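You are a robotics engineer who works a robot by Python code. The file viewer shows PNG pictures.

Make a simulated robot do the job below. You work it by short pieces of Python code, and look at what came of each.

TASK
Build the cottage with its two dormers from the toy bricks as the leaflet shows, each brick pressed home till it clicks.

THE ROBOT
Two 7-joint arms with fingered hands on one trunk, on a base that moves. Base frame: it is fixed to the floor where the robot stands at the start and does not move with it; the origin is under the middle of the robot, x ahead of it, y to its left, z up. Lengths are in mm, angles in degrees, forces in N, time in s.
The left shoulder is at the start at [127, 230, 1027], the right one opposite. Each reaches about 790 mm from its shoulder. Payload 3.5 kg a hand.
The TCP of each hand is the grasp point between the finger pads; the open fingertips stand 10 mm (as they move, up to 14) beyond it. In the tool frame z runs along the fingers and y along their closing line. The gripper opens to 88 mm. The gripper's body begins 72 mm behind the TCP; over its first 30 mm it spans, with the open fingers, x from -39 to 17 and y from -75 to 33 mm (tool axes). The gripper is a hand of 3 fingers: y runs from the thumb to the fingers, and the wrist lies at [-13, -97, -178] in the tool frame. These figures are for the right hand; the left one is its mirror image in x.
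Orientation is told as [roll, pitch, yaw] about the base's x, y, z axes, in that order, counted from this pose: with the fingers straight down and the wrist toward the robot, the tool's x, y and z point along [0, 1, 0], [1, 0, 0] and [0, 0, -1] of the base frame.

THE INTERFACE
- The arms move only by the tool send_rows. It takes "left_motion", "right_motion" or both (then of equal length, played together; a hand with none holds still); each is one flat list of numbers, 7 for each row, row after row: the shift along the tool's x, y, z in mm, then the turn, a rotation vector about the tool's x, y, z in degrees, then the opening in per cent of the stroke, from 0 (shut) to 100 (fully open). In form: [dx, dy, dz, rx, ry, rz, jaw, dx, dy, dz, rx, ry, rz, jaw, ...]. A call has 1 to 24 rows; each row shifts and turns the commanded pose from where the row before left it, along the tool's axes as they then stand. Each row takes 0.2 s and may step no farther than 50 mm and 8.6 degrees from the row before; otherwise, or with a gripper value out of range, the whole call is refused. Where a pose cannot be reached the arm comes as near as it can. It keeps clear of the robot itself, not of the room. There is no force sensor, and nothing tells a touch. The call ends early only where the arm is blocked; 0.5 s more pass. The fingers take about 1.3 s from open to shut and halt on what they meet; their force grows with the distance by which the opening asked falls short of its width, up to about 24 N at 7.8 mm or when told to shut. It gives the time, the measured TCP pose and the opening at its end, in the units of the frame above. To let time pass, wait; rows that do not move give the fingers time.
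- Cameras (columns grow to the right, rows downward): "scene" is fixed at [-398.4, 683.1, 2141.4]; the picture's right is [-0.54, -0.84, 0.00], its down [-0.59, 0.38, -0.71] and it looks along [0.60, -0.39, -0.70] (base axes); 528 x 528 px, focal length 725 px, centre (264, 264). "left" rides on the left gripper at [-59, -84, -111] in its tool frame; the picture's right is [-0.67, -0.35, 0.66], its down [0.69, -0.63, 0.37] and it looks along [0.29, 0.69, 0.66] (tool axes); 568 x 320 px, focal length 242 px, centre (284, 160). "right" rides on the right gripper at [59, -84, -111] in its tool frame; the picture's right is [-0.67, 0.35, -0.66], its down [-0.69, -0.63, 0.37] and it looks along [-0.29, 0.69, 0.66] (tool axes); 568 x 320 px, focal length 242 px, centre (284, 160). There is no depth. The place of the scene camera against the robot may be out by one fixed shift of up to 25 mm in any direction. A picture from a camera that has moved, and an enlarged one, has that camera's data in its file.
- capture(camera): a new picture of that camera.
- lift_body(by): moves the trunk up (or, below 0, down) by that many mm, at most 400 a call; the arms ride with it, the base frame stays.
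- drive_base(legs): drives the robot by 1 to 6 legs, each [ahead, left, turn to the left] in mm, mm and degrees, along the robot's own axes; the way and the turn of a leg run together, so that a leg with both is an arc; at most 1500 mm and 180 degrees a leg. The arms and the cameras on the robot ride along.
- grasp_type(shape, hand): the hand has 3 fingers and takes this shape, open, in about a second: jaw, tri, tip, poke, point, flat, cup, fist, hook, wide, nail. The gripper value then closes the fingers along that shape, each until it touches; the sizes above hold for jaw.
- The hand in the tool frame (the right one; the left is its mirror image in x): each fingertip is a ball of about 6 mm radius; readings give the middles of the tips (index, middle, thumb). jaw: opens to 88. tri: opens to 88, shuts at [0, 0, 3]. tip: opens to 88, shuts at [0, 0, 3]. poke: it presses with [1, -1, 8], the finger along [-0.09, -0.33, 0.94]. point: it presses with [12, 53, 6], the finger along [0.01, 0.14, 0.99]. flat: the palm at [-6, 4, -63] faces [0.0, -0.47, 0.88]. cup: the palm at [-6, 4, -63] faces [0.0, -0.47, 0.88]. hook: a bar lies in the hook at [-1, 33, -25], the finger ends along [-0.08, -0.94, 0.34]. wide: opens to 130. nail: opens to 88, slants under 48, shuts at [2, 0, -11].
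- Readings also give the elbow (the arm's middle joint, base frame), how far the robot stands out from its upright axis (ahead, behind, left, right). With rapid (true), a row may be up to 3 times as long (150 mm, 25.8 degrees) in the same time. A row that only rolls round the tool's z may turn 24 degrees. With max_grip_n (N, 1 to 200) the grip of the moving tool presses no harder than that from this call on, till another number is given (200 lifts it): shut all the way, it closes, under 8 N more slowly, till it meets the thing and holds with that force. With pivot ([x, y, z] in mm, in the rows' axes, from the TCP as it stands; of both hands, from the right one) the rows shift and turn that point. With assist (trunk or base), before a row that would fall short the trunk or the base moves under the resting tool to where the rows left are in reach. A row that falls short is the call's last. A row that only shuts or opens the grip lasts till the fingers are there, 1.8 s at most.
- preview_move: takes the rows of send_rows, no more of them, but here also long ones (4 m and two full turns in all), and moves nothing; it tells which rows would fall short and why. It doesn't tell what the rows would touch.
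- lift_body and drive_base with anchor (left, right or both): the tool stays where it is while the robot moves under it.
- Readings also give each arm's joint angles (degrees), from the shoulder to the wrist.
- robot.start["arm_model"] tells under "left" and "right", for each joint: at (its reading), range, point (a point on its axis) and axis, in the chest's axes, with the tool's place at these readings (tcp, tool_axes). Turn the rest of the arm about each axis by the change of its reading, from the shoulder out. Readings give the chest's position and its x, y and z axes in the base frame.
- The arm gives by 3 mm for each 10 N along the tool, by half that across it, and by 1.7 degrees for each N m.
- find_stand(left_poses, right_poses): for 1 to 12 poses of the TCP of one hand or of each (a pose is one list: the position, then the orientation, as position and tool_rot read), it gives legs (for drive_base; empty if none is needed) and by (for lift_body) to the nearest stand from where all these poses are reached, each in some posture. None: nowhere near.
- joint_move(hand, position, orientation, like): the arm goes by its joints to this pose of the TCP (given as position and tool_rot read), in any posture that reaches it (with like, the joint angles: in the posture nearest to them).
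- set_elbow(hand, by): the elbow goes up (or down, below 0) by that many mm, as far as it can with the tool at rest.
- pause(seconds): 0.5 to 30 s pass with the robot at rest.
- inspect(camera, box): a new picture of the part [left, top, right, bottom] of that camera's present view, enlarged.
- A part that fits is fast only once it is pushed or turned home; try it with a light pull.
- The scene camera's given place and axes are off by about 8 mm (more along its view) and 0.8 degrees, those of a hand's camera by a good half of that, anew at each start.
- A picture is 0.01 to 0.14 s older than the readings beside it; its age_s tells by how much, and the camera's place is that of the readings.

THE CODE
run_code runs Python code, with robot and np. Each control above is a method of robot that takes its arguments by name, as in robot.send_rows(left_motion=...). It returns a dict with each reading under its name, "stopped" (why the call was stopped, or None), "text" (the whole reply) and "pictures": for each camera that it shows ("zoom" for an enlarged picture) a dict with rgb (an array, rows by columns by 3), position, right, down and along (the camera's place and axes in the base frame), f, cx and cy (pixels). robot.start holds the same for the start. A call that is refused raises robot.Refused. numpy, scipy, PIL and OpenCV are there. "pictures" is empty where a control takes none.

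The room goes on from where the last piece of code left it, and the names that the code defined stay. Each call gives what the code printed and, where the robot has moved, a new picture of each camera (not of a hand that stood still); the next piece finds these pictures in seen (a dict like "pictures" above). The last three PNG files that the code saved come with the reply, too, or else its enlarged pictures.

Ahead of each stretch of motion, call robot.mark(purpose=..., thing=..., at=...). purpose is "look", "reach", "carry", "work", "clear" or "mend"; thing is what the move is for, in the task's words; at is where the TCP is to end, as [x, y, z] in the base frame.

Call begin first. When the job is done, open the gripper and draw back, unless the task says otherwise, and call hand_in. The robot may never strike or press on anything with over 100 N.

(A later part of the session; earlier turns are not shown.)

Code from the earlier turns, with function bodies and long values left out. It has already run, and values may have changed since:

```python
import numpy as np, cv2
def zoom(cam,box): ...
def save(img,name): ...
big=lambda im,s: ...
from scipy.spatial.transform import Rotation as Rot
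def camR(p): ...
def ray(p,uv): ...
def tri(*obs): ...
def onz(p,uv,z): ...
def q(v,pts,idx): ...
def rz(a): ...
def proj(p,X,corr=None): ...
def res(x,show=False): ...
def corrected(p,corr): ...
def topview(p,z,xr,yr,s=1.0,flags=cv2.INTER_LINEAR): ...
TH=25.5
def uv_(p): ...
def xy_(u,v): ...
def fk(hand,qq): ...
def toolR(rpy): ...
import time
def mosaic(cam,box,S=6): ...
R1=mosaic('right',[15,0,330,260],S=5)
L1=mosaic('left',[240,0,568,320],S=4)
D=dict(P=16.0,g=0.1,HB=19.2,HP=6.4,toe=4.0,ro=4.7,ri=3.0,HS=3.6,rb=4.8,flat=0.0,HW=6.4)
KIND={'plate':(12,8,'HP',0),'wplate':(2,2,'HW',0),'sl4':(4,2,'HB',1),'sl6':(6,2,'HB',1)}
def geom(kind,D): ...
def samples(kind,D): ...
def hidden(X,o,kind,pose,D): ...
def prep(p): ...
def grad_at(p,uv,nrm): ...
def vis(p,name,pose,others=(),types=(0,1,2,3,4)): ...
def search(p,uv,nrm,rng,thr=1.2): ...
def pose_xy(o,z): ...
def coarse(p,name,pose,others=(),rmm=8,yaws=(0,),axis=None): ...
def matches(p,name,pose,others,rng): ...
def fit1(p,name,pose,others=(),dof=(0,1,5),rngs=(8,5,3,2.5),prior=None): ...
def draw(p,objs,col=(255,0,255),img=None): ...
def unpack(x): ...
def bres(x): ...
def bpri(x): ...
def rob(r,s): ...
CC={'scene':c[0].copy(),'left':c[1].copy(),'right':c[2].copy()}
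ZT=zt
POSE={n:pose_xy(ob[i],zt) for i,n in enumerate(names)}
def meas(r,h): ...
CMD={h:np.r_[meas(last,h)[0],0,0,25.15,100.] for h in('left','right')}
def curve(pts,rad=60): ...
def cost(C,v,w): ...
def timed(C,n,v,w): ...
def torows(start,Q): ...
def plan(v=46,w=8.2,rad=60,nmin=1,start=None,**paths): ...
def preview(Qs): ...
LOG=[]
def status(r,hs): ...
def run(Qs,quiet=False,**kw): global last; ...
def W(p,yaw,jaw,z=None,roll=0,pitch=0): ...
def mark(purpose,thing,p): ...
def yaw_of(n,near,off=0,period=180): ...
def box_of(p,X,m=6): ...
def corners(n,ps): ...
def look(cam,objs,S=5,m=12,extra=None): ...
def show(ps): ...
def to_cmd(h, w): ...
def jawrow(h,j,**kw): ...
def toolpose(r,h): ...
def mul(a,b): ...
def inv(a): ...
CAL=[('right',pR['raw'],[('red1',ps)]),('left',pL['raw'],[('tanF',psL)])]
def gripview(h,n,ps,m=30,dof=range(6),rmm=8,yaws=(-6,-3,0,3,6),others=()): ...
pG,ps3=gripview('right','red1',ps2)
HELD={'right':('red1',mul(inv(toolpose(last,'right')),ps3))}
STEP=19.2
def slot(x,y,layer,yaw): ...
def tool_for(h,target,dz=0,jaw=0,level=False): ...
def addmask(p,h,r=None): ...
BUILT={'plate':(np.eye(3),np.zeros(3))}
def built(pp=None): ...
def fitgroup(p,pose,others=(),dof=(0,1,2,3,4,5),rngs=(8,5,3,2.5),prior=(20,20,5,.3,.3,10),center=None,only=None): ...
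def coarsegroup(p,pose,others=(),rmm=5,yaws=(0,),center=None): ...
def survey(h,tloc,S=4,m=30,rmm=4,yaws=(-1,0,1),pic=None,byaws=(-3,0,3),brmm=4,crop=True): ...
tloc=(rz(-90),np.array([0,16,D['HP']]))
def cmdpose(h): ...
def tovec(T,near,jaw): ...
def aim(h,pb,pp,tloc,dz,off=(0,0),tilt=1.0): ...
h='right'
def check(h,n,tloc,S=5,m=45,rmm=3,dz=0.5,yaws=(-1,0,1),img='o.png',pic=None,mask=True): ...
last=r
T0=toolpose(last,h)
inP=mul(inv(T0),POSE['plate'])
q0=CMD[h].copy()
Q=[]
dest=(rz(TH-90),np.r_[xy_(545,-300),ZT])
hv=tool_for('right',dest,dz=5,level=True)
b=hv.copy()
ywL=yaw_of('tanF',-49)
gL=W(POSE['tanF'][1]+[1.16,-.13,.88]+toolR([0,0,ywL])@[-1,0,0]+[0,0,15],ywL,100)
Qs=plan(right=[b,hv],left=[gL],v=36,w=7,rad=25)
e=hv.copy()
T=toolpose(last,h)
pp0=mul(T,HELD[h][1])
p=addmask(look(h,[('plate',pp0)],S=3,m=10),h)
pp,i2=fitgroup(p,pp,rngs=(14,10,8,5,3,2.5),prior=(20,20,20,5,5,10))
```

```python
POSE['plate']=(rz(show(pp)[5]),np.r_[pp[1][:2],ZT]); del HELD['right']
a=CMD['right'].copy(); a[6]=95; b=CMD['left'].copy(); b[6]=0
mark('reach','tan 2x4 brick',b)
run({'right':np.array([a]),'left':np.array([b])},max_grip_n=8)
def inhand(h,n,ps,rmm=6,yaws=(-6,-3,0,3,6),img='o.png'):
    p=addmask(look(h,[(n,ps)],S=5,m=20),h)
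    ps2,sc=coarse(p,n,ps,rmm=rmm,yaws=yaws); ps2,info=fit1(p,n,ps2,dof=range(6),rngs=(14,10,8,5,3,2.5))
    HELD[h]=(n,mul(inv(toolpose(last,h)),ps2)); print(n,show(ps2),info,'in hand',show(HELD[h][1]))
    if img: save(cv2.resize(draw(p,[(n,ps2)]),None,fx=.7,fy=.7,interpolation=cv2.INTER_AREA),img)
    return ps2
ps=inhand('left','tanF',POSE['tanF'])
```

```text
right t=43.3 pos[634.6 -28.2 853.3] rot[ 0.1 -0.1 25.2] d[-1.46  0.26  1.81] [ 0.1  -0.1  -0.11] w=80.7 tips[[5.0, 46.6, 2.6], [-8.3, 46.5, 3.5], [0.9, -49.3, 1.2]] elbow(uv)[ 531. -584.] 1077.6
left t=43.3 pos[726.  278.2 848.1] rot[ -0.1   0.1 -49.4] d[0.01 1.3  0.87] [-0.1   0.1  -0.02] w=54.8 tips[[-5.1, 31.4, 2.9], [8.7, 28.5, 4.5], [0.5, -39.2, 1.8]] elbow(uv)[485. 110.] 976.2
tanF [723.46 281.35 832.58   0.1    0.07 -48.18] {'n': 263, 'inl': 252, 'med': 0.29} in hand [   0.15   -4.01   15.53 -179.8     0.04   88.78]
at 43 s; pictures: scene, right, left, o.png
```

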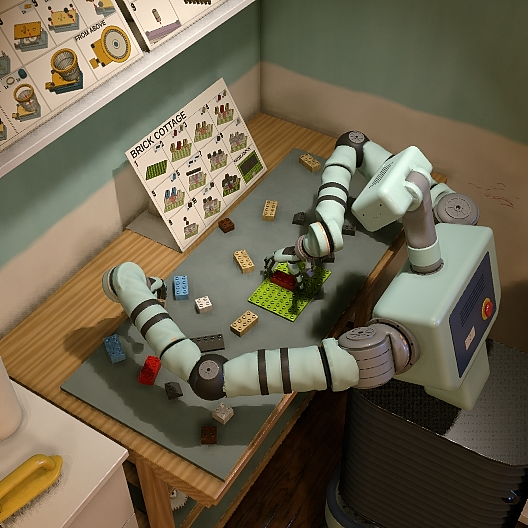

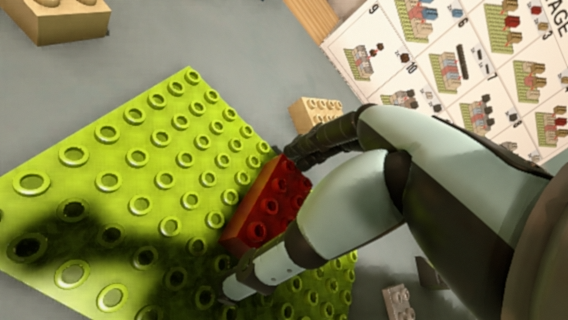

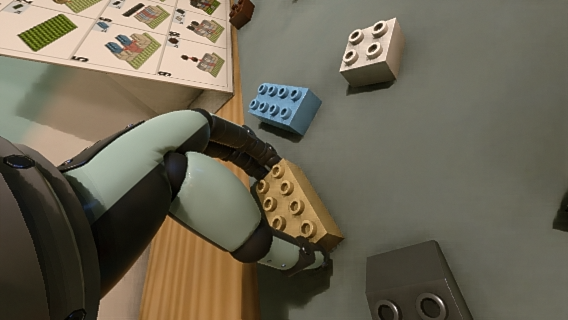

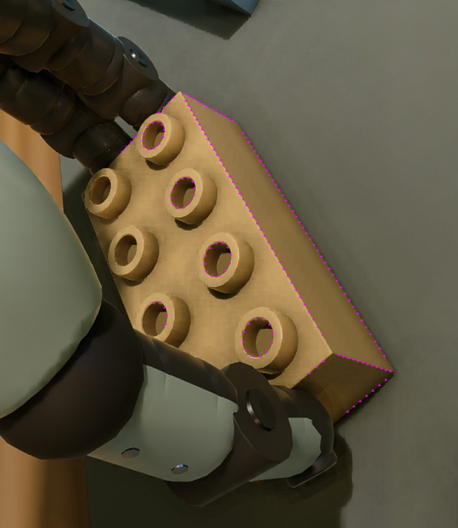

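```python
Z0=D['HP']+0.6
def tl(x,y,layer,yaw): return (rz(yaw),np.array([x,y,Z0+STEP*layer]))
def hover_slot(h,tloc,dz):
    q_=tool_for(h,mul(POSE['plate'],tloc),dz=dz,level=True); q_[2]-=OFFZ[h]; return q_
OFFZ={'left':0.0,'right':2.0}
def arc(h,end,zc,jaw0=None):
    a=CMD[h].copy(); a[2]=max(a[2]+8,zc); b=end.copy(); b[2]=max(zc,end[2])
    if jaw0 is not None: a[6]=jaw0
    return [a,b,end] if b[2]>end[2]+1 else [a,end]
def hover_pick(h,n,yaw,dz=55,jaw=100): return W(POSE[n][1],yaw,jaw,ZT+15+dz-OFFZ[h])
tlF=tl(-64,16,0,90)
hvL=hover_slot('left',tlF,16); hvR=hover_pick('right','tanC',yaw_of('tanC',-40))
Qs=plan(left=arc('left',hvL,ZT+70),right=arc('right',hvR,hvR[2]),rad=35); print(hvL,hvR); _=preview(Qs)
save(np.zeros((8,8,3),np.uint8),'o.png')
```

```text
[609.37  30.19 870.65   0.     0.    24.     0.  ] [ 881.52 -149.98  900.68    0.      0.    -42.78  100.  ]
12 rows: every row is in reach
left fingertips at the last pose, as now bent (base frame): [[640.0, 39.0, 868.0], [632.0, 51.0, 867.0], [574.0, 15.0, 869.0]]
right fingertips at the last pose, as now bent (base frame): [[918.0, -178.0, 899.0], [909.0, -189.0, 899.0], [844.0, -117.0, 900.0]]
at 43 s; pictures: scene, o.png
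```

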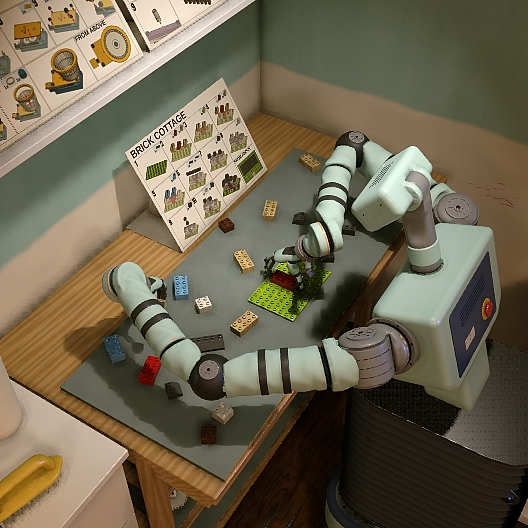

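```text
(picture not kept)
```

```python
mark('carry','tan 2x4 brick',hvL)
run(Qs)
TRK=[]
_survey=survey
def survey(h,tloc,**kw):
    p,pb,pp=_survey(h,tloc,**kw); POSE['plate']=pp
    TRK.append((h,CMD[h].copy(),mul(inv(pp),toolpose(last,h)),toolpose(last,h),HELD[h][1])); return p,pb,pp
p,pb,pp=survey('left',tlF,m=45)
```

```text
left t=46.2 pos[609.   29.7 871.1] rot[ 0.   0.1 23.8] d[-0.37 -0.49  0.45] [ 0.   0.1 -0.2] w=53.4 tips[[-5.2, 29.8, 3.6], [9.4, 29.9, 4.0], [-0.3, -35.2, 2.7]] elbow(uv)[506.  61.] 1087.7
right t=46.2 pos[ 880.9 -150.6  901.4] rot[ -0.2   0.2 -42.7] d[-0.62 -0.62  0.72] [-0.2   0.2   0.08] w=84.8 tips[[4.3, 48.7, 2.4], [-8.3, 49.6, 3.1], [-0.3, -49.5, -0.1]] elbow(uv)[ 498. -651.] 1123.3
brick {'n': 236, 'inl': 212, 'med': 0.28} in hand [   1.5    -0.29   14.98 -178.91   -0.48   89.2 ]
plate [622.42 -35.68 833.46   0.01   0.14 -64.95] {'n': 922, 'inl': 807, 'med': 0.47}
brick vs slot (plate axes): shift [-2.47 -0.75 16.06] turn [-0.58  0.95 -0.46]
at 46 s; pictures: scene, right, left, o.png
```

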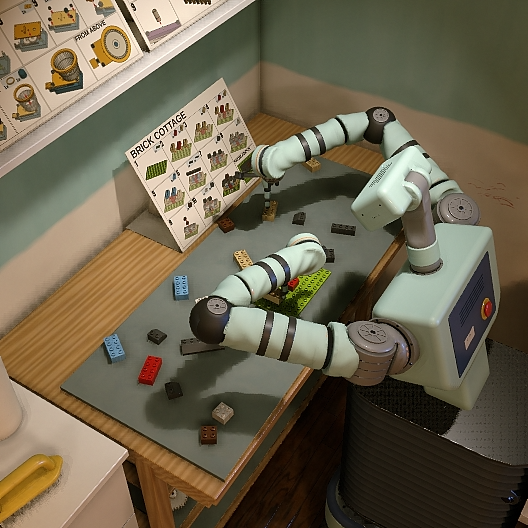

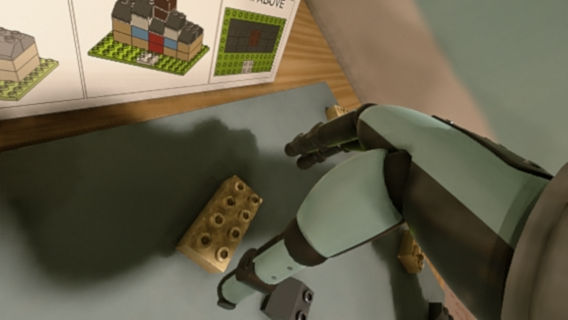

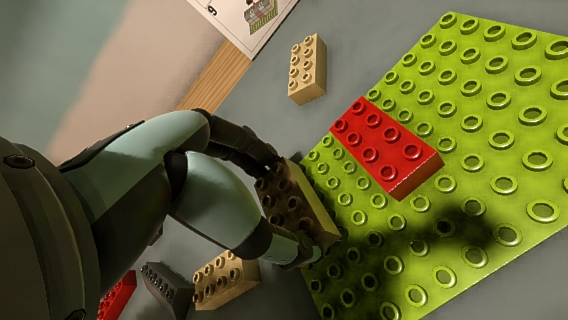

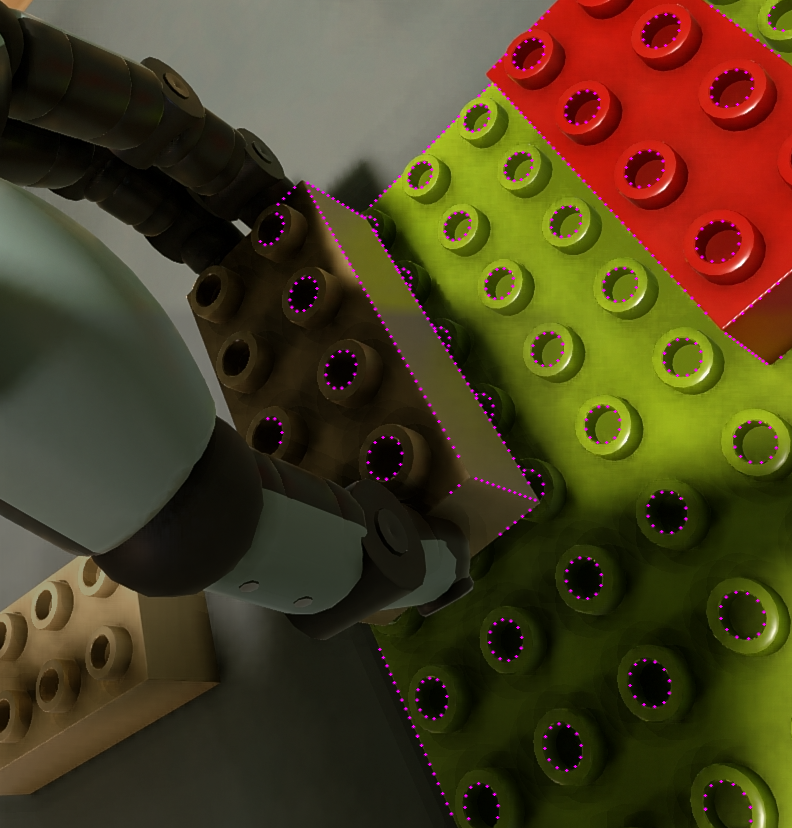

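```python
def locate(h,n,rmm=6,img=None,yaws=(-3,0,3)):
    p=addmask(look(h,[(n,POSE[n])],S=5,m=20),h)
    ps,sc=coarse(p,n,POSE[n],rmm=rmm,yaws=yaws); ps,info=fit1(p,n,ps,dof=(0,1,2,5),rngs=(10,8,5,3,2.5))
    print(n,'was',show(POSE[n]),'seen',show(ps),info); POSE[n]=ps; CAL.append((h,p['raw'],[(n,ps)]))
    if img: save(cv2.resize(draw(p,[(n,ps)]),None,fx=.7,fy=.7,interpolation=cv2.INTER_AREA),img)
    return ps
def grasp_pose(h,n,yaw,gz=15,off=(0,0,0),jaw=100):
    sx=1 if h=='right' else -1
    return to_cmd(h,W(POSE[n][1]+POSE[n][0]@np.array(off,float)+toolR([0,0,yaw])@[sx*1,0,0]+[0,0,gz],yaw,jaw))
locate('right','tanC'); gR=grasp_pose('right','tanC',yaw_of('tanC',-40))
q1=aim('left',pb,pp,tlF,8); q2=aim('left',pb,pp,tlF,5); q3=aim('left',pb,pp,tlF,1.8)
QR=plan(right=[gR],nmin=4)['right']
mark('carry','tan 2x4 brick',q3)
run({'left':np.array([q1,(q1+q2)/2,q2,q3]),'right':QR})
p,pb,pp=survey('left',tlF,m=35,rmm=2.5,byaws=(0,),brmm=3)
```

```text
tanC was [ 881.52 -149.98  832.68    0.      0.    -42.78] seen [ 882.08 -148.87  832.37    0.      0.    -42.8 ] {'n': 418, 'inl': 356, 'med': 0.33}
left t=47.4 pos[611.7  28.9 859.2] rot[-0.8 -0.5 24.2] d[0.85 0.43 2.79] [ 0.14  0.1  -0.26] w=51.8 tips[[-5.2, 29.8, 3.6], [9.2, 31.7, 3.4], [-1.6, -36.3, 2.8]] elbow(uv)[510.  62.] 1074.5
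right t=47.4 pos[ 882.  -150.1  847.7] rot[ -0.2   0.2 -42.7] d[-1.38 -2.58  1.05] [-0.2  0.2  0.1] w=84.8 tips[[4.3, 48.7, 2.4], [-8.3, 49.6, 3.1], [-0.3, -49.5, -0.1]] elbow(uv)[ 511. -646.] 1093.8
brick {'n': 231, 'inl': 213, 'med': 0.23} in hand [   2.8    -2.03   16.44 -179.06   -0.88   89.2 ]
plate [620.86 -35.16 832.28   0.     0.03 -64.86] {'n': 656, 'inl': 588, 'med': 0.44}
brick vs slot (plate axes): shift [-0.49  1.09  3.95] turn [-0.4   0.1  -0.15]
at 47 s; pictures: scene, right, left, o.png
```

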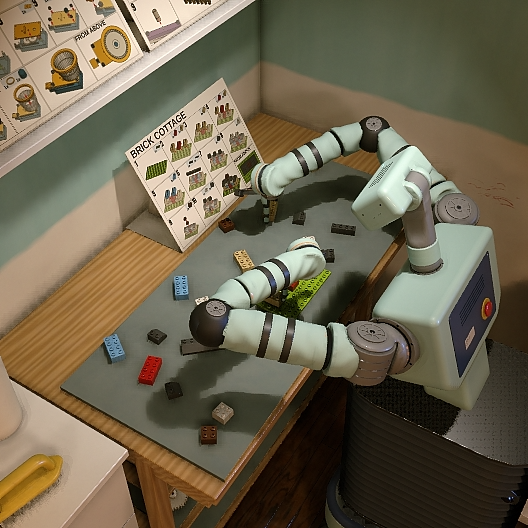

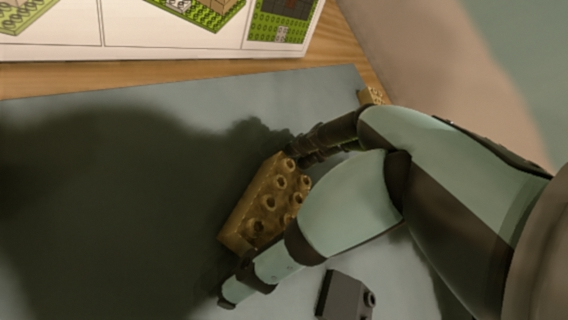

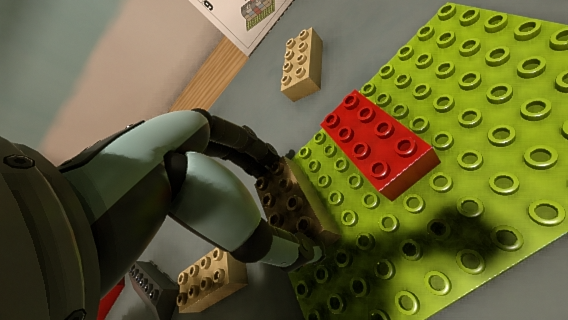

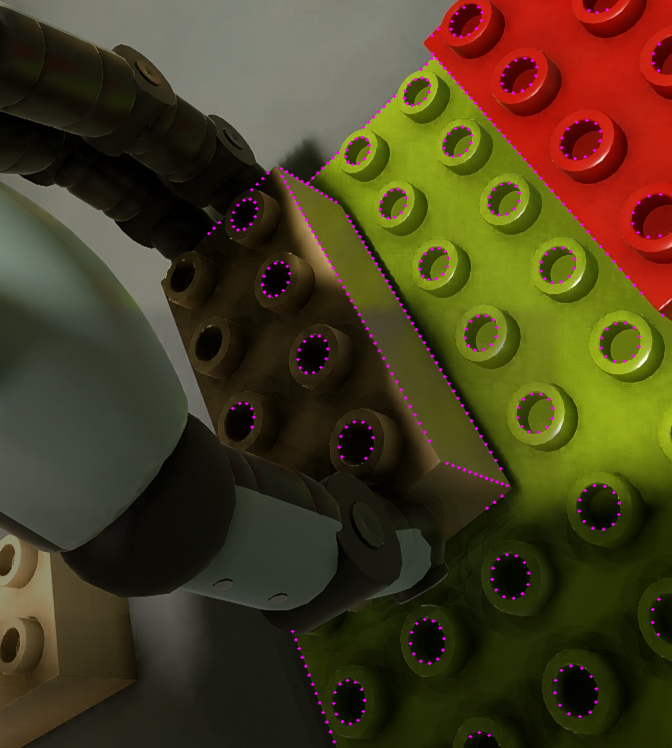

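```python
def campose(p): return (camR(p),np.array(p['position'],float))
MOUNT={}
for hh in('left','right'):
    ms=[mul(inv(toolpose(rr,hh)),campose(rr['pictures'][hh])) for rr in(robot.start,last) if hh in rr['pictures']]
    print(hh,[show(m) for m in ms]); MOUNT[hh]=(Rot.from_matrix([m[0] for m in ms]).mean().as_matrix(),np.mean([m[1] for m in ms],0))
def tp(p): return mul(campose(p['raw']),inv(MOUNT[p['cam']]))
print(show(tp(p)),show(toolpose(last,'left')))
print('in hand',show(mul(inv(tp(p)),pb)))
print(list(last['pictures']))
```

```text
left [array([ -55.9 ,  -85.89, -109.55,   29.1 ,  -41.06, -152.72])]
right [array([  59.18,  -85.18, -109.2 ,   29.13,   41.05,  152.68])]
[612.39  28.66 858.41 179.55   0.95 114.17] [611.7   28.9  859.2  179.5    0.8  114.19]
in hand [   3.34   -2.54   15.63 -178.91   -0.83   89.18]
[]
at 47 s; pictures: none, as the robot has not moved
```

```python
prs=[(robot.start['pictures']['left'],'left'),(robot.start['pictures']['right'],'right'),(L1,'left'),(R1,'right')]+[(c_[1],c_[0]) for c_ in CAL]+[(pG['raw'],'right'),(p['raw'],'left')]
rd=[robot.start]+[l[1] for l in LOG]
NOM={'right':np.array([59,-84,-111.]),'left':np.array([-59,-84,-111.])}
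for pic,hh in prs:
    ms=[mul(inv(toolpose(rr,hh)),campose(pic)) for rr in rd]; d=[np.linalg.norm(m[1]-NOM[hh]) for m in ms]
    print(hh,[(rd[i]['clock'],show(ms[i]).round(1).tolist()) for i in range(len(ms)) if d[i]<6][:3])
print(show(mul(inv(toolpose(last,'left')),campose(seen['left']))) if 'left' in seen else seen.keys())
```

```text
left [(0.0, [-55.9, -85.9, -109.6, 29.1, -41.1, -152.7])]
right [(0.0, [59.2, -85.2, -109.2, 29.1, 41.0, 152.7])]
left []
right []
right [(7.7, [59.5, -84.1, -108.8, 29.1, 41.0, 152.7])]
left [(7.7, [-59.7, -86.0, -109.1, 29.0, -41.1, -152.5]), (9.0, [-59.7, -86.0, -109.1, 29.0, -41.1, -152.5]), (10.3, [-59.9, -86.0, -109.0, 28.9, -41.2, -152.5])]
right [(14.5, [59.9, -84.0, -110.0, 29.1, 40.9, 152.4])]
right [(46.2, [59.8, -84.8, -109.6, 29.0, 41.0, 152.5])]
right [(9.0, [58.4, -84.2, -110.7, 29.2, 41.1, 152.7]), (10.3, [59.9, -83.5, -110.7, 29.0, 41.0, 152.6])]
left [(47.4, [-56.1, -85.3, -109.0, 29.1, -40.9, -152.7])]
[ -56.07  -85.28 -108.98   29.12  -40.9  -152.72]
at 47 s; pictures: none, as the robot has not moved
```

```python
for hh,s in(('right',1),('left',-1)): MOUNT[hh]=(Rot.from_euler('xyz',[29.1,41.0*s,152.62*s],degrees=True).as_matrix(),NOM[hh])
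def curT(h): return mul(campose(robot.capture(camera=h)['pictures'][h]),inv(MOUNT[h]))
def to_cmd(h,w):
    c_=np.array(w,float); c_[:3]+=CMD[h][:3]-curT(h)[1]; return c_
def small(im,s=.7): return cv2.resize(im,None,fx=s,fy=s,interpolation=cv2.INTER_AREA)
def inhand(h,n,ps,rmm=6,yaws=(-6,-3,0,3,6),img='o.png'):
    p=addmask(look(h,[(n,ps)],S=5,m=20),h)
    ps2,sc=coarse(p,n,ps,rmm=rmm,yaws=yaws); ps2,info=fit1(p,n,ps2,dof=range(6),rngs=(14,10,8,5,3,2.5))
    HELD[h]=(n,mul(inv(tp(p)),ps2)); print(n,show(ps2),info,'in hand',show(HELD[h][1]))
    if img: save(small(draw(p,[(n,ps2)])),img)
    return ps2
def survey(h,tloc,S=5,m=35,rmm=3,yaws=(-1,0,1),pic=None,byaws=(-2,0,2),brmm=3,img='o.png'):
    n,inh=HELD[h]; T=curT(h); pb=mul(T,inh); tg=mul(POSE['plate'],tloc)
    p=pic or addmask(look(h,[(n,pb),(n,tg)],S=S,m=m),h); T=tp(p)
    pp=coarsegroup(p,POSE['plate'],[(n,pb)],rmm=rmm,yaws=yaws,center=tg[1]); oth=built(pp)
    pb,sc=coarse(p,n,pb,oth,rmm=brmm,yaws=byaws); pb,i1=fit1(p,n,pb,oth,dof=range(6),rngs=(12,8,5,3,2.5))
    pp,i2=fitgroup(p,pp,[(n,pb)],center=tg[1])
    rel=mul(inv(mul(pp,tloc)),pb); HELD[h]=(n,mul(inv(T),pb)); POSE['plate']=pp
    TRK.append((h,CMD[h].copy(),mul(inv(pp),T),T,HELD[h][1],p['raw']['position']))
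    print(n,i1,'in hand',show(HELD[h][1])); print('plate',show(pp),i2,'T-cmd',T[1]-CMD[h][:3])
    print('>> vs slot: shift',tloc[0]@rel[1],'turn',tloc[0]@np.degrees(Rot.from_matrix(rel[0]).as_rotvec()))
    if img: save(small(draw(p,built(pp)+[(n,pb)])),img)
    return p,pb,pp
def aim(h,pb,pp,tloc,dz,off=(0,0),tilt=1.0):
    tg=mul(pp,(tloc[0],tloc[1]+[off[0],off[1],dz])); T=mul(pb,inv(HELD[h][1]))
    rv=Rot.from_matrix(tg[0]@pb[0].T).as_rotvec(); rv[:2]*=tilt; Rm=Rot.from_rotvec(rv).as_matrix()
    Tn=(Rm@T[0],tg[1]+Rm@(T[1]-pb[1])); C=cmdpose(h)
    return tovec((Rm@C[0],C[1]+Tn[1]-T[1]),CMD[h][5],CMD[h][6])
TRK=[]
HELD['left']=('tanF',mul(inv(tp(p)),pb)); print(show(HELD['left'][1]))
q1=aim('left',pb,pp,tlF,3.6,tilt=0); q2=aim('left',pb,pp,tlF,1.8,tilt=0)
run({'left':np.array([q1,q2])})
p,pb,pp=survey('left',tlF,rmm=2.5,byaws=(0,))
```

```text
[  -0.04   -0.59   14.28 -178.97   -0.85   89.28]
left t=48.2 pos[611.1  27.3 855.9] rot[-0.8 -0.5 24.2] d[ 1.03 -0.27  1.63] [ 0.14  0.1  -0.41] w=52.8 tips[[-4.3, 29.2, 2.4], [9.0, 29.7, 4.0], [-0.9, -36.0, 2.8]] elbow(uv)[510.  59.] 1073.6
tanF {'n': 220, 'inl': 174, 'med': 0.55} in hand [  -0.91   -1.3    12.35 -179.47   -1.33   89.79]
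plate [619.91 -37.38 832.88   0.05   0.07 -66.05] {'n': 569, 'inl': 433, 'med': 0.67} T-cmd [-1.13  1.23  0.9 ]
>> vs slot: shift [ 0.14 -0.36  3.4 ] turn [-1.06 -0.36  0.45]
at 52 s; pictures: scene, o.png
```

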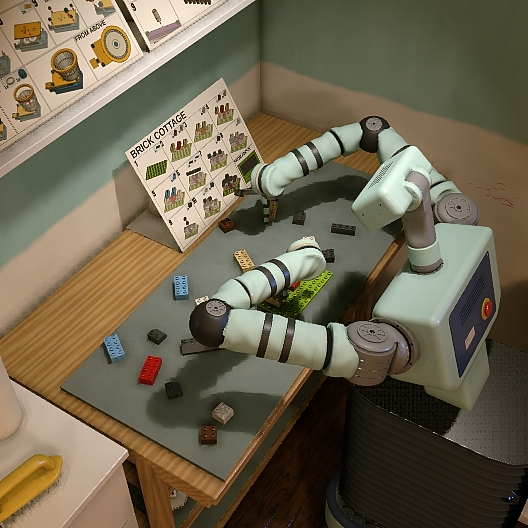

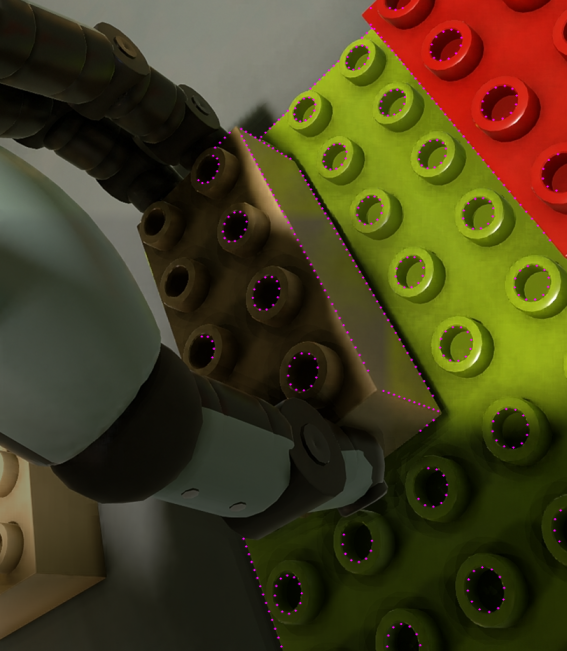

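```python
def look1(cam,objs,m=15,S=5,extra=None):
    b0=robot.capture(camera=cam)['pictures'][cam]; p=corrected(b0,CC[cam]); H,Wd=b0['rgb'].shape[:2]
    X=np.vstack([corners(n,ps) for n,ps in objs]+([extra] if extra is not None else [])); b=box_of(p,X,m)
    b=[max(b[0],0),max(b[1],0),min(b[2],Wd),min(b[3],H)]
    k=min(6,Wd/(b[2]-b[0]),H/(b[3]-b[1])); w_,h_=Wd/k,H/k
    x0=float(np.clip((b[0]+b[2]-w_)/2,0,Wd-w_)); y0=float(np.clip((b[1]+b[3]-h_)/2,0,H-h_))
    z=zoom(cam,[x0,y0,x0+w_,y0+h_]); s=max(1.0,min(2.0,S*b0['f']/z['f'])); hh,ww=z['rgb'].shape[:2]; nw,nh=int(round(ww*s/8)*8),0; s=nw/ww; nh=int(round(hh*s))
    M=np.array([[s,0,.5*(s-1)],[0,s,.5*(s-1)]]); im=cv2.warpAffine(z['rgb'],M,(nw,nh),flags=cv2.INTER_CUBIC,borderMode=cv2.BORDER_REPLICATE)
    raw=dict(z); raw.update(rgb=im,f=z['f']*s,cx=z['cx']*s,cy=z['cy']*s,cam=cam); prep(raw); pc=corrected(raw,CC[cam]); pc['raw']=raw; return pc
def above(h,pb,n,clear=5,jaw=40,off=(0,0,0),yaw=None):
    sx=1 if h=='right' else -1; yw=CMD[h][5] if yaw is None else yaw
    top=pb[1]+pb[0]@(np.array(off,float)+[0,0,D[KIND[n][2]]])
    return to_cmd(h,W(top+[0,0,9+D['HS']+clear]+toolR([0,0,yw])@[sx*1.0,0,0],yw,jaw))
h='left'
o1=CMD[h].copy(); o1[6]=90
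up=above(h,pb,'tanF',clear=3,jaw=90); sh=up.copy(); sh[6]=40
mark('work','tan 2x4 brick',up-[0,0,10,0,0,0,0])
run({h:np.array([o1,(o1+up)/2,up,sh])},max_grip_n=200); del HELD[h]
p,pb,pp=check(h,'tanF',tlF,dz=3,pic=look1(h,[('tanF',pb)],m=25))
```

```text
left t=58.7 pos[609.2  24.7 878.3] rot[-0.2  0.3 24.7] d[-0.9  -0.83  1.49] [-0.2   0.3   0.09] w=34.6 tips[[-5.4, 24.2, 3.1], [9.3, 23.0, 3.3], [-0.2, -23.7, 2.4]] elbow(uv)[507.  57.] 1094.1
plate [620.44 -40.23 832.13  -0.     0.24 -67.98] {'n': 958, 'inl': 780, 'med': 0.59}
tanF {'n': 343, 'inl': 300, 'med': 0.47} vs slot: shift [ 0.05 -0.15  3.14] turn [-1.15 -0.99  0.03]
at 59 s; pictures: scene, left, o.png
```

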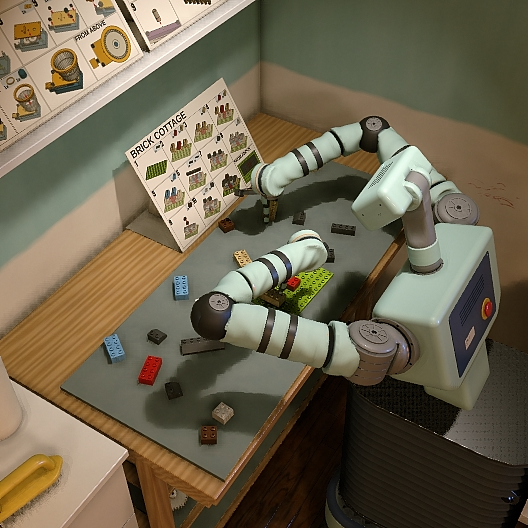

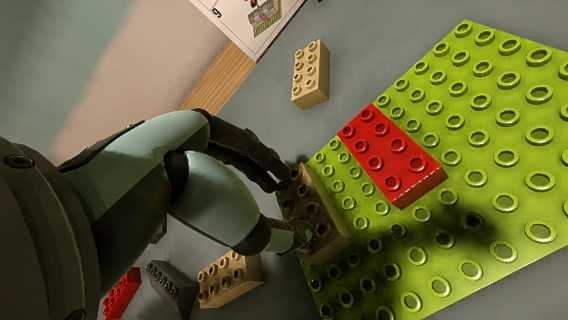

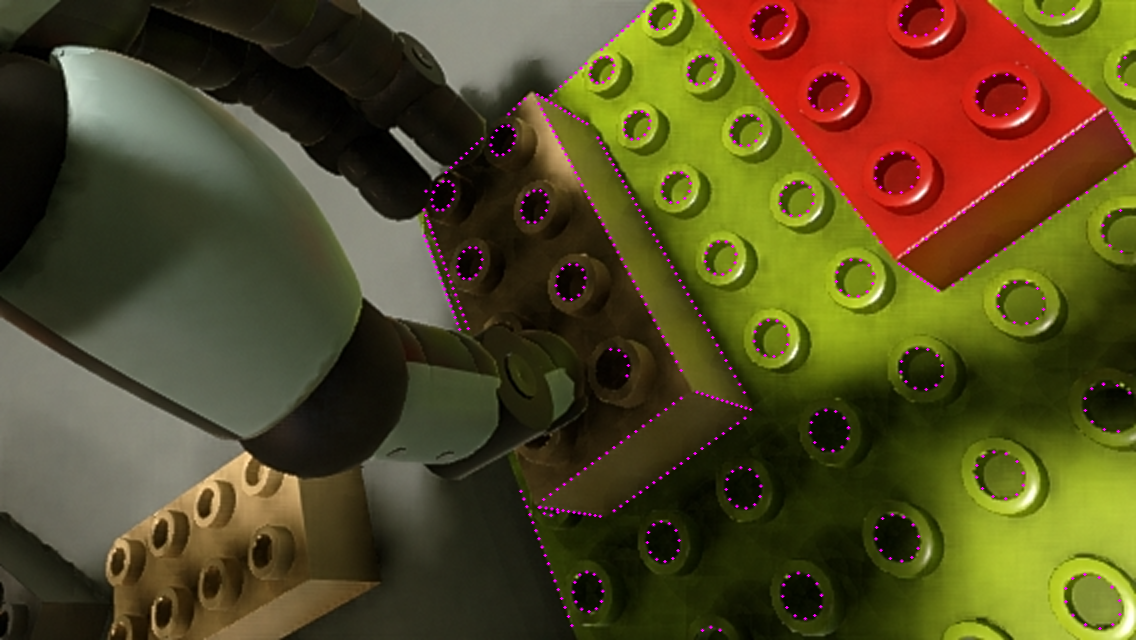

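```python
POSE['plate']=pp
def press(h,n,tloc,depth=8,off=(0,0,0),yaw=None,pb=None,steps=(5,2.5,0)):
    seat=mul(POSE['plate'],tloc); sx=1 if h=='right' else -1; yw=CMD[h][5] if yaw is None else yaw
    top=seat[1]+seat[0]@(np.array(off,float)+[0,0,D[KIND[n][2]]])
    e=to_cmd(h,W(top+[0,0,9-depth]+toolR([0,0,yw])@[sx*1.0,0,0],yw,CMD[h][6]))
    f=e.copy(); f[2]=min(CMD[h][2],e[2]+depth+5)
    Q=[f]+[e+[0,0,s,0,0,0,0] for s in steps if e[2]+s<f[2]]
    run({h:np.array(Q)})
press(h,'tanF',tlF,8)
p,pb,pp=check(h,'tanF',tlF,dz=0,pic=look1(h,[('tanF',pb)],m=25))
```

```text
left t=60.0 pos[612.6  25.4 868.1] rot[-0.2  0.  24.5] d[0.24 1.31 9.35] [-0.2   0.   -0.11] w=36.8 tips[[-5.4, 24.2, 3.1], [9.7, 22.8, 2.1], [-0.2, -23.7, 2.4]] elbow(uv)[510.  54.] 1083.7
plate [619.81 -37.74 832.28   0.14   0.3  -67.89] {'n': 970, 'inl': 790, 'med': 0.55}
tanF {'n': 297, 'inl': 265, 'med': 0.44} vs slot: shift [-0.02 -0.09 -0.16] turn [-0.58 -0.46 -0.03]
at 60 s; pictures: scene, left, o.png
```

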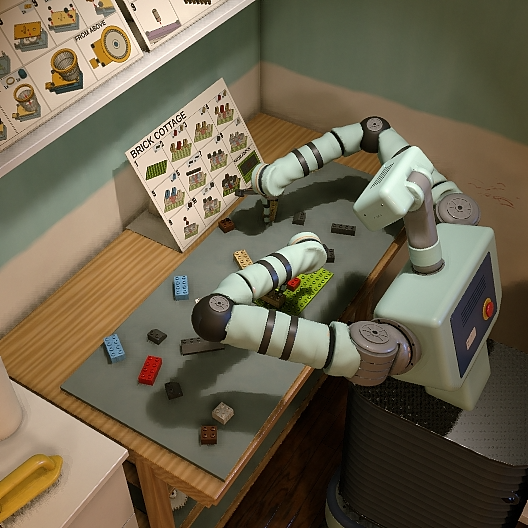

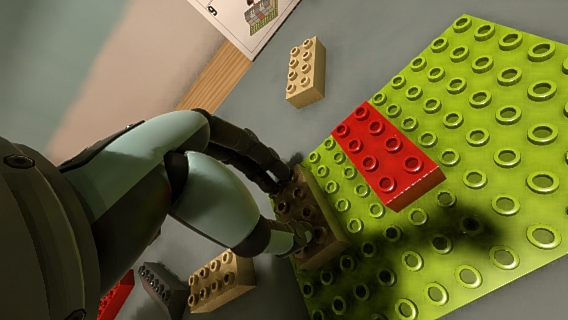

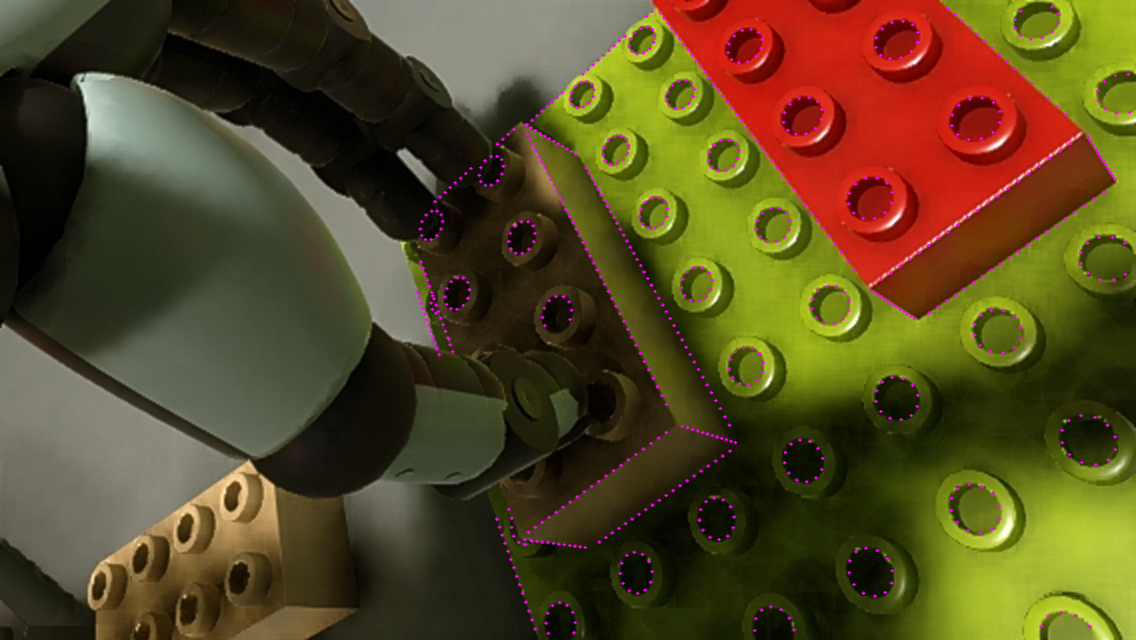

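```python
POSE['plate']=pp; BUILT['tanF']=tlF; POSE['tanF']=mul(pp,tlF)
hvL=hover_pick('left','tanE',yaw_of('tanE',-70))
a=CMD['left'].copy(); a[2]=hvL[2]; a[6]=60
Qs=plan(left=[a,hvL],rad=25); n=len(Qs['left'])
c_=CMD['right'].copy(); c_[6]=66; Qs['right']=np.tile(c_,(n,1))
_=preview(Qs)
mark('reach','tan 2x4 bricks',hvL)
run(Qs)
ps=inhand('right','tanC',POSE['tanC'])
```

```text
14 rows: every row is in reach
left fingertips at the last pose, as now bent (base frame): [[577.0, 101.0, 901.0], [590.0, 106.0, 902.0], [569.0, 149.0, 902.0]]
right fingertips at the last pose, as now bent (base frame): [[921.0, -177.0, 845.0], [913.0, -188.0, 844.0], [845.0, -113.0, 847.0]]
left t=63.3 pos[576.1 125.2 904.3] rot[ -0.1  -0.3 -74.3] d[0.99 0.22 1.62] [-0.1  -0.3  -0.16] w=85.5 tips[[-5.0, 49.0, 2.5], [8.3, 50.5, 3.4], [0.0, -49.9, 0.5]] elbow(uv)[424. 174.] 1009.5
right t=63.3 pos[ 882.6 -148.   846.6] rot[ -0.2   0.1 -42.7] d[-0.78 -0.48 -0.05] [-0.2  0.1  0.1] w=56.4 tips[[4.9, 34.6, 2.9], [-9.4, 35.4, 4.0], [0.5, -35.9, 3.1]] elbow(uv)[ 508. -649.] 1094.6
tanC [ 879.99 -149.33  834.22    0.31    0.06  -42.52] {'n': 224, 'inl': 186, 'med': 0.48} in hand [  -2.77   -0.36   13.05 -179.56    0.13   89.88]
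at 63 s; pictures: scene, right, left, o.png
```

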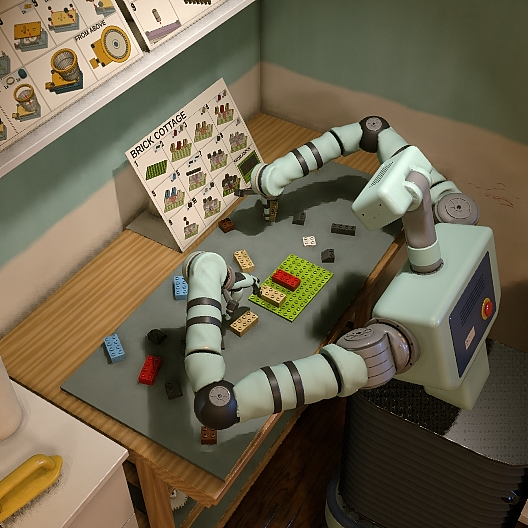

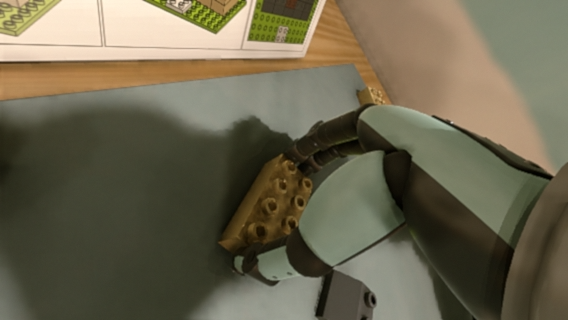

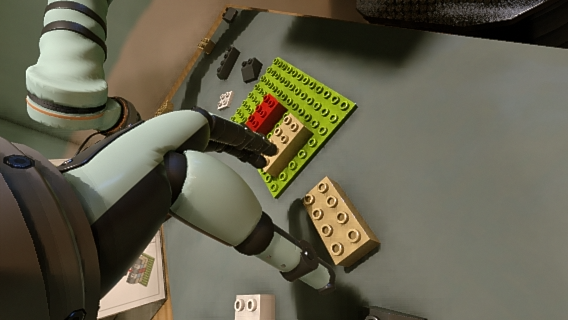

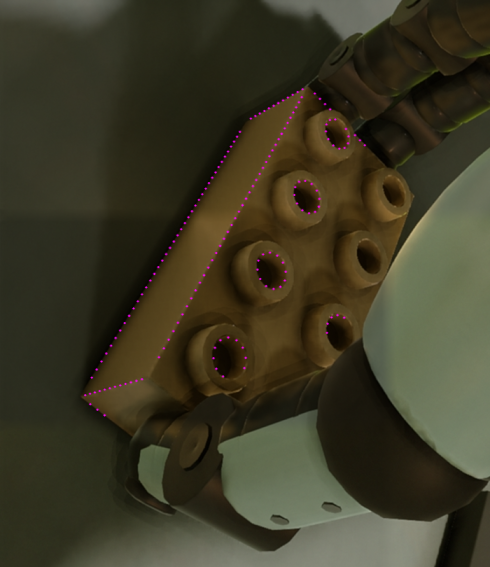

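```python
OFFZ={'left':1.0,'right':1.0}
def autoslot(h,x,y,layer,yaws,toolyaw):
    best=None
    for yw in yaws:
        t=tl(x,y,layer,yw); e=tool_for(h,mul(POSE['plate'],t),level=True)[5]; d=abs((e-toolyaw+180)%360-180)
        if best is None or d<best[0]: best=(d,t)
    return best[1]
h='right'; tC=autoslot(h,64,16,0,(90,-90),25)
hv=hover_slot(h,tC,13)
Qs=plan(right=arc(h,hv,ZT+65),rad=30)
mark('carry','tan 2x4 brick',hv); run(Qs)
p,pb,pp=survey(h,tC,rmm=5,yaws=(-1,0,1))
```

```text
right t=65.9 pos[656.3 -88.6 864.1] rot[ 0.2  0.3 22.1] d[-1.72 -0.25  0.62] [0.2  0.3  0.11] w=52.7 tips[[5.6, 30.6, 4.7], [-8.6, 30.8, 3.5], [-0.3, -35.6, 1.3]] elbow(uv)[ 510. -650.] 1089.4
tanC {'n': 189, 'inl': 144, 'med': 0.49} in hand [  -0.57   -3.77   14.01 -178.52   -0.49   90.31]
plate [616.64 -38.83 832.84  -0.13  -0.17 -67.87] {'n': 614, 'inl': 511, 'med': 0.53} T-cmd [-3.35  0.84 -0.24]
>> vs slot: shift [-3.99 -3.03  9.83] turn [-0.83  1.72 -0.49]
at 66 s; pictures: scene, right, o.png
```

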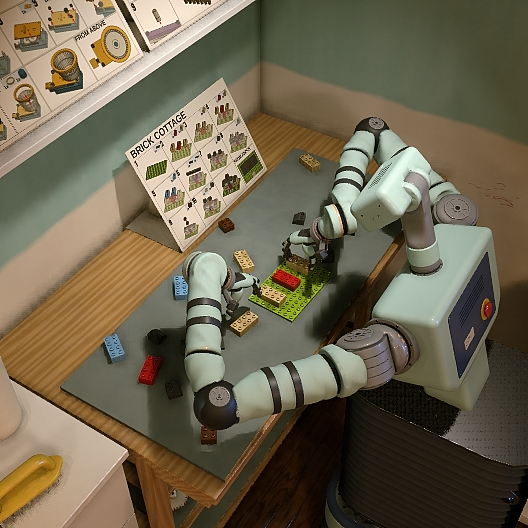

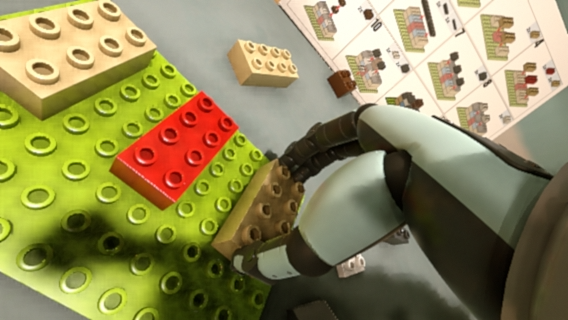

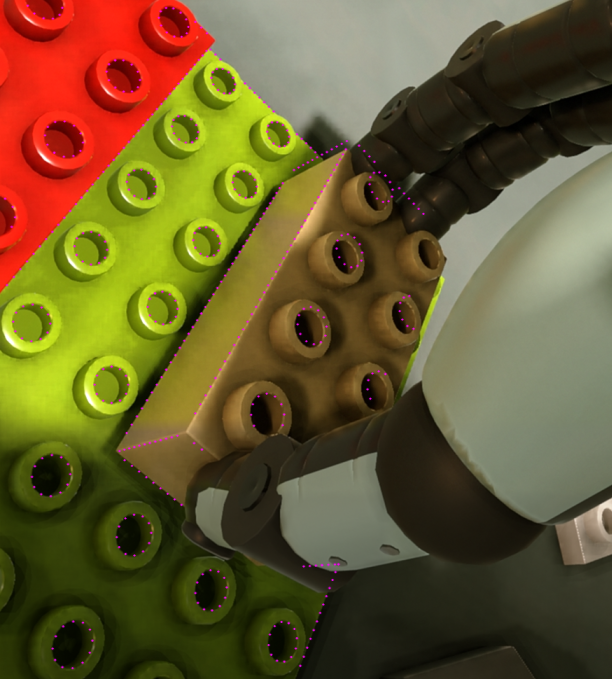

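```python
def score(p,n,ps,others):
    idx,uv,nrm,ty=vis(p,n,ps,others,(0,1,3))
    if len(idx)<10: return 0
    e,w=search(p,uv,nrm,2.5); d=np.abs(((e-uv)*nrm).sum(1)); return float((w*np.exp(-0.5*(d/0.9)**2)).mean())
def robustfit(p,n,pose,others=(),rmm=5,rz_=3,yaws=(-4,-2,0,2,4),tilts=((0,0),),dof=range(6),K=6,prior=None):
    g=np.arange(-rmm,rmm+.01,0.5); gz=np.arange(-rz_,rz_+.01,1.0); sh=np.stack(np.meshgrid(g,g,gz),-1).reshape(-1,3); cand=[]
    pts=samples(KIND[n],D)[0]; cen=np.array([0,0,D[KIND[n][2]]*.7])
    for dy in yaws:
      for tx,ty_ in tilts:
        Rm=rz(dy)@pose[0]@Rot.from_rotvec(np.radians([tx,ty_,0])).as_matrix(); ps=(Rm,pose[1]+pose[0]@cen-Rm@cen); idx,uv,nrm,ty=vis(p,n,ps,others,(0,1,3))
        if len(idx)<12: continue
        if len(idx)>220: k=np.random.RandomState(0).choice(len(idx),220,replace=False); idx=idx[k];nrm=nrm[k]
        X=pts[idx]@Rm.T+ps[1]
        m=grad_at(p,proj(p,X[:,None]+sh[None]),np.broadcast_to(nrm[:,None],(len(X),len(sh),2))); sc=np.minimum(m,5).mean(0)
        for k in np.argsort(-sc)[:3]: cand.append((sc[k],(Rm,ps[1]+sh[k])))
    cand.sort(key=lambda a:-a[0]); out=[]
    for sc,ps in cand[:K]:
        s=fit1(p,n,ps,others,dof=dof,rngs=(10,7,5,3,2.5,2.5),prior=prior)
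        if s: out.append((score(p,n,s[0],others),s))
    out.sort(key=lambda a:-a[0]); s=out[0][1]; s[1]['sc']=[round(a[0],2) for a in out[:4]]; return s
def survey(h,tloc,S=5,m=35,rmm=3,yaws=(-1,0,1),pic=None,byaws=(-4,-2,0,2,4),brmm=5,img='o.png',one=False,bz=3,tilts=((0,0),)):
    n,inh=HELD[h]; T=curT(h); pb=mul(T,inh); tg=mul(POSE['plate'],tloc)
    p=pic or addmask(look1(h,[(n,pb),(n,tg)],m=20) if one else look(h,[(n,pb),(n,tg)],S=S,m=m),h); T=tp(p)
    pp=coarsegroup(p,POSE['plate'],[(n,pb)],rmm=rmm,yaws=yaws,center=tg[1]); oth=built(pp)
    pb,i1=robustfit(p,n,pb,oth,rmm=brmm,yaws=byaws,rz_=bz,tilts=tilts)
    pp,i2=fitgroup(p,pp,[(n,pb)],center=tg[1],rngs=(10,8,5,3,2.5,2.5))
    rel=mul(inv(mul(pp,tloc)),pb); HELD[h]=(n,mul(inv(T),pb)); POSE['plate']=pp
    TRK.append((h,CMD[h].copy(),mul(inv(pp),T),T,HELD[h][1],p['raw']['position']))
    print(n,i1,'in hand',show(HELD[h][1])); print('plate',show(pp),i2,'T-cmd',T[1]-CMD[h][:3])
    print('>> vs slot: shift',tloc[0]@rel[1],'turn',tloc[0]@np.degrees(Rot.from_matrix(rel[0]).as_rotvec()))
    if img: save(small(draw(p,built(pp)+[(n,pb)])),img)
    return p,pb,pp
t0=time.time(); p,pb,pp=survey(h,tC,pic=p); print(time.time()-t0)
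```

```text
tanC {'n': 269, 'inl': 235, 'med': 0.4, 'sc': [0.79, 0.79, 0.79, 0.79]} in hand [  -1.84   -2.64   18.02 -177.66   -1.97   91.02]
plate [616.65 -38.83 832.82  -0.13  -0.19 -67.88] {'n': 614, 'inl': 510, 'med': 0.53} T-cmd [-3.35  0.84 -0.24]
>> vs slot: shift [-2.74 -1.93  5.82] turn [-2.29  2.62 -1.22]
4.143956661224365
at 66 s; pictures: o.png
```

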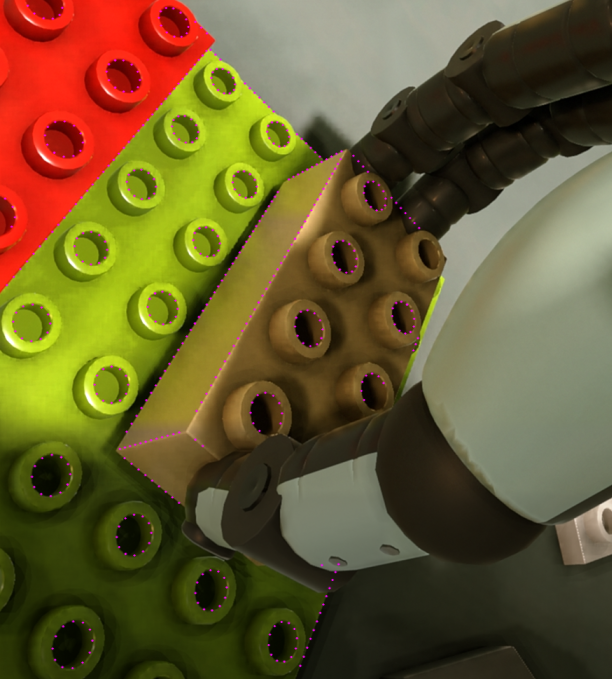

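```python
q1=aim(h,pb,pp,tC,6); q2=aim(h,pb,pp,tC,4.5); q3=aim(h,pb,pp,tC,2.3)
run({h:np.array([q1,q2,q3])})
p,pb,pp=survey(h,tC,one=True,brmm=3,byaws=(-1,0,1))
```

```text
right t=66.7 pos[658.5 -89.7 862. ] rot[-2.6 -2.  23.4] d[-1.29 -0.05  2.04] [0.04 0.27 0.11] w=53.1 tips[[4.7, 31.4, 3.8], [-9.1, 31.2, 3.5], [1.4, -34.6, 2.2]] elbow(uv)[ 514. -642.] 1094.2
tanC {'n': 273, 'inl': 209, 'med': 0.52, 'sc': [0.69, 0.69, 0.69, 0.69]} in hand [  -1.28   -2.61   19.49 -175.83   -2.53   90.96]
plate [617.4  -38.85 832.28   0.02  -0.35 -67.63] {'n': 704, 'inl': 572, 'med': 0.64} T-cmd [-2.61  0.59  1.79]
>> vs slot: shift [-0.19 -0.27  3.14] turn [-0.69  2.01 -0.02]
at 67 s; pictures: scene, o.png
```

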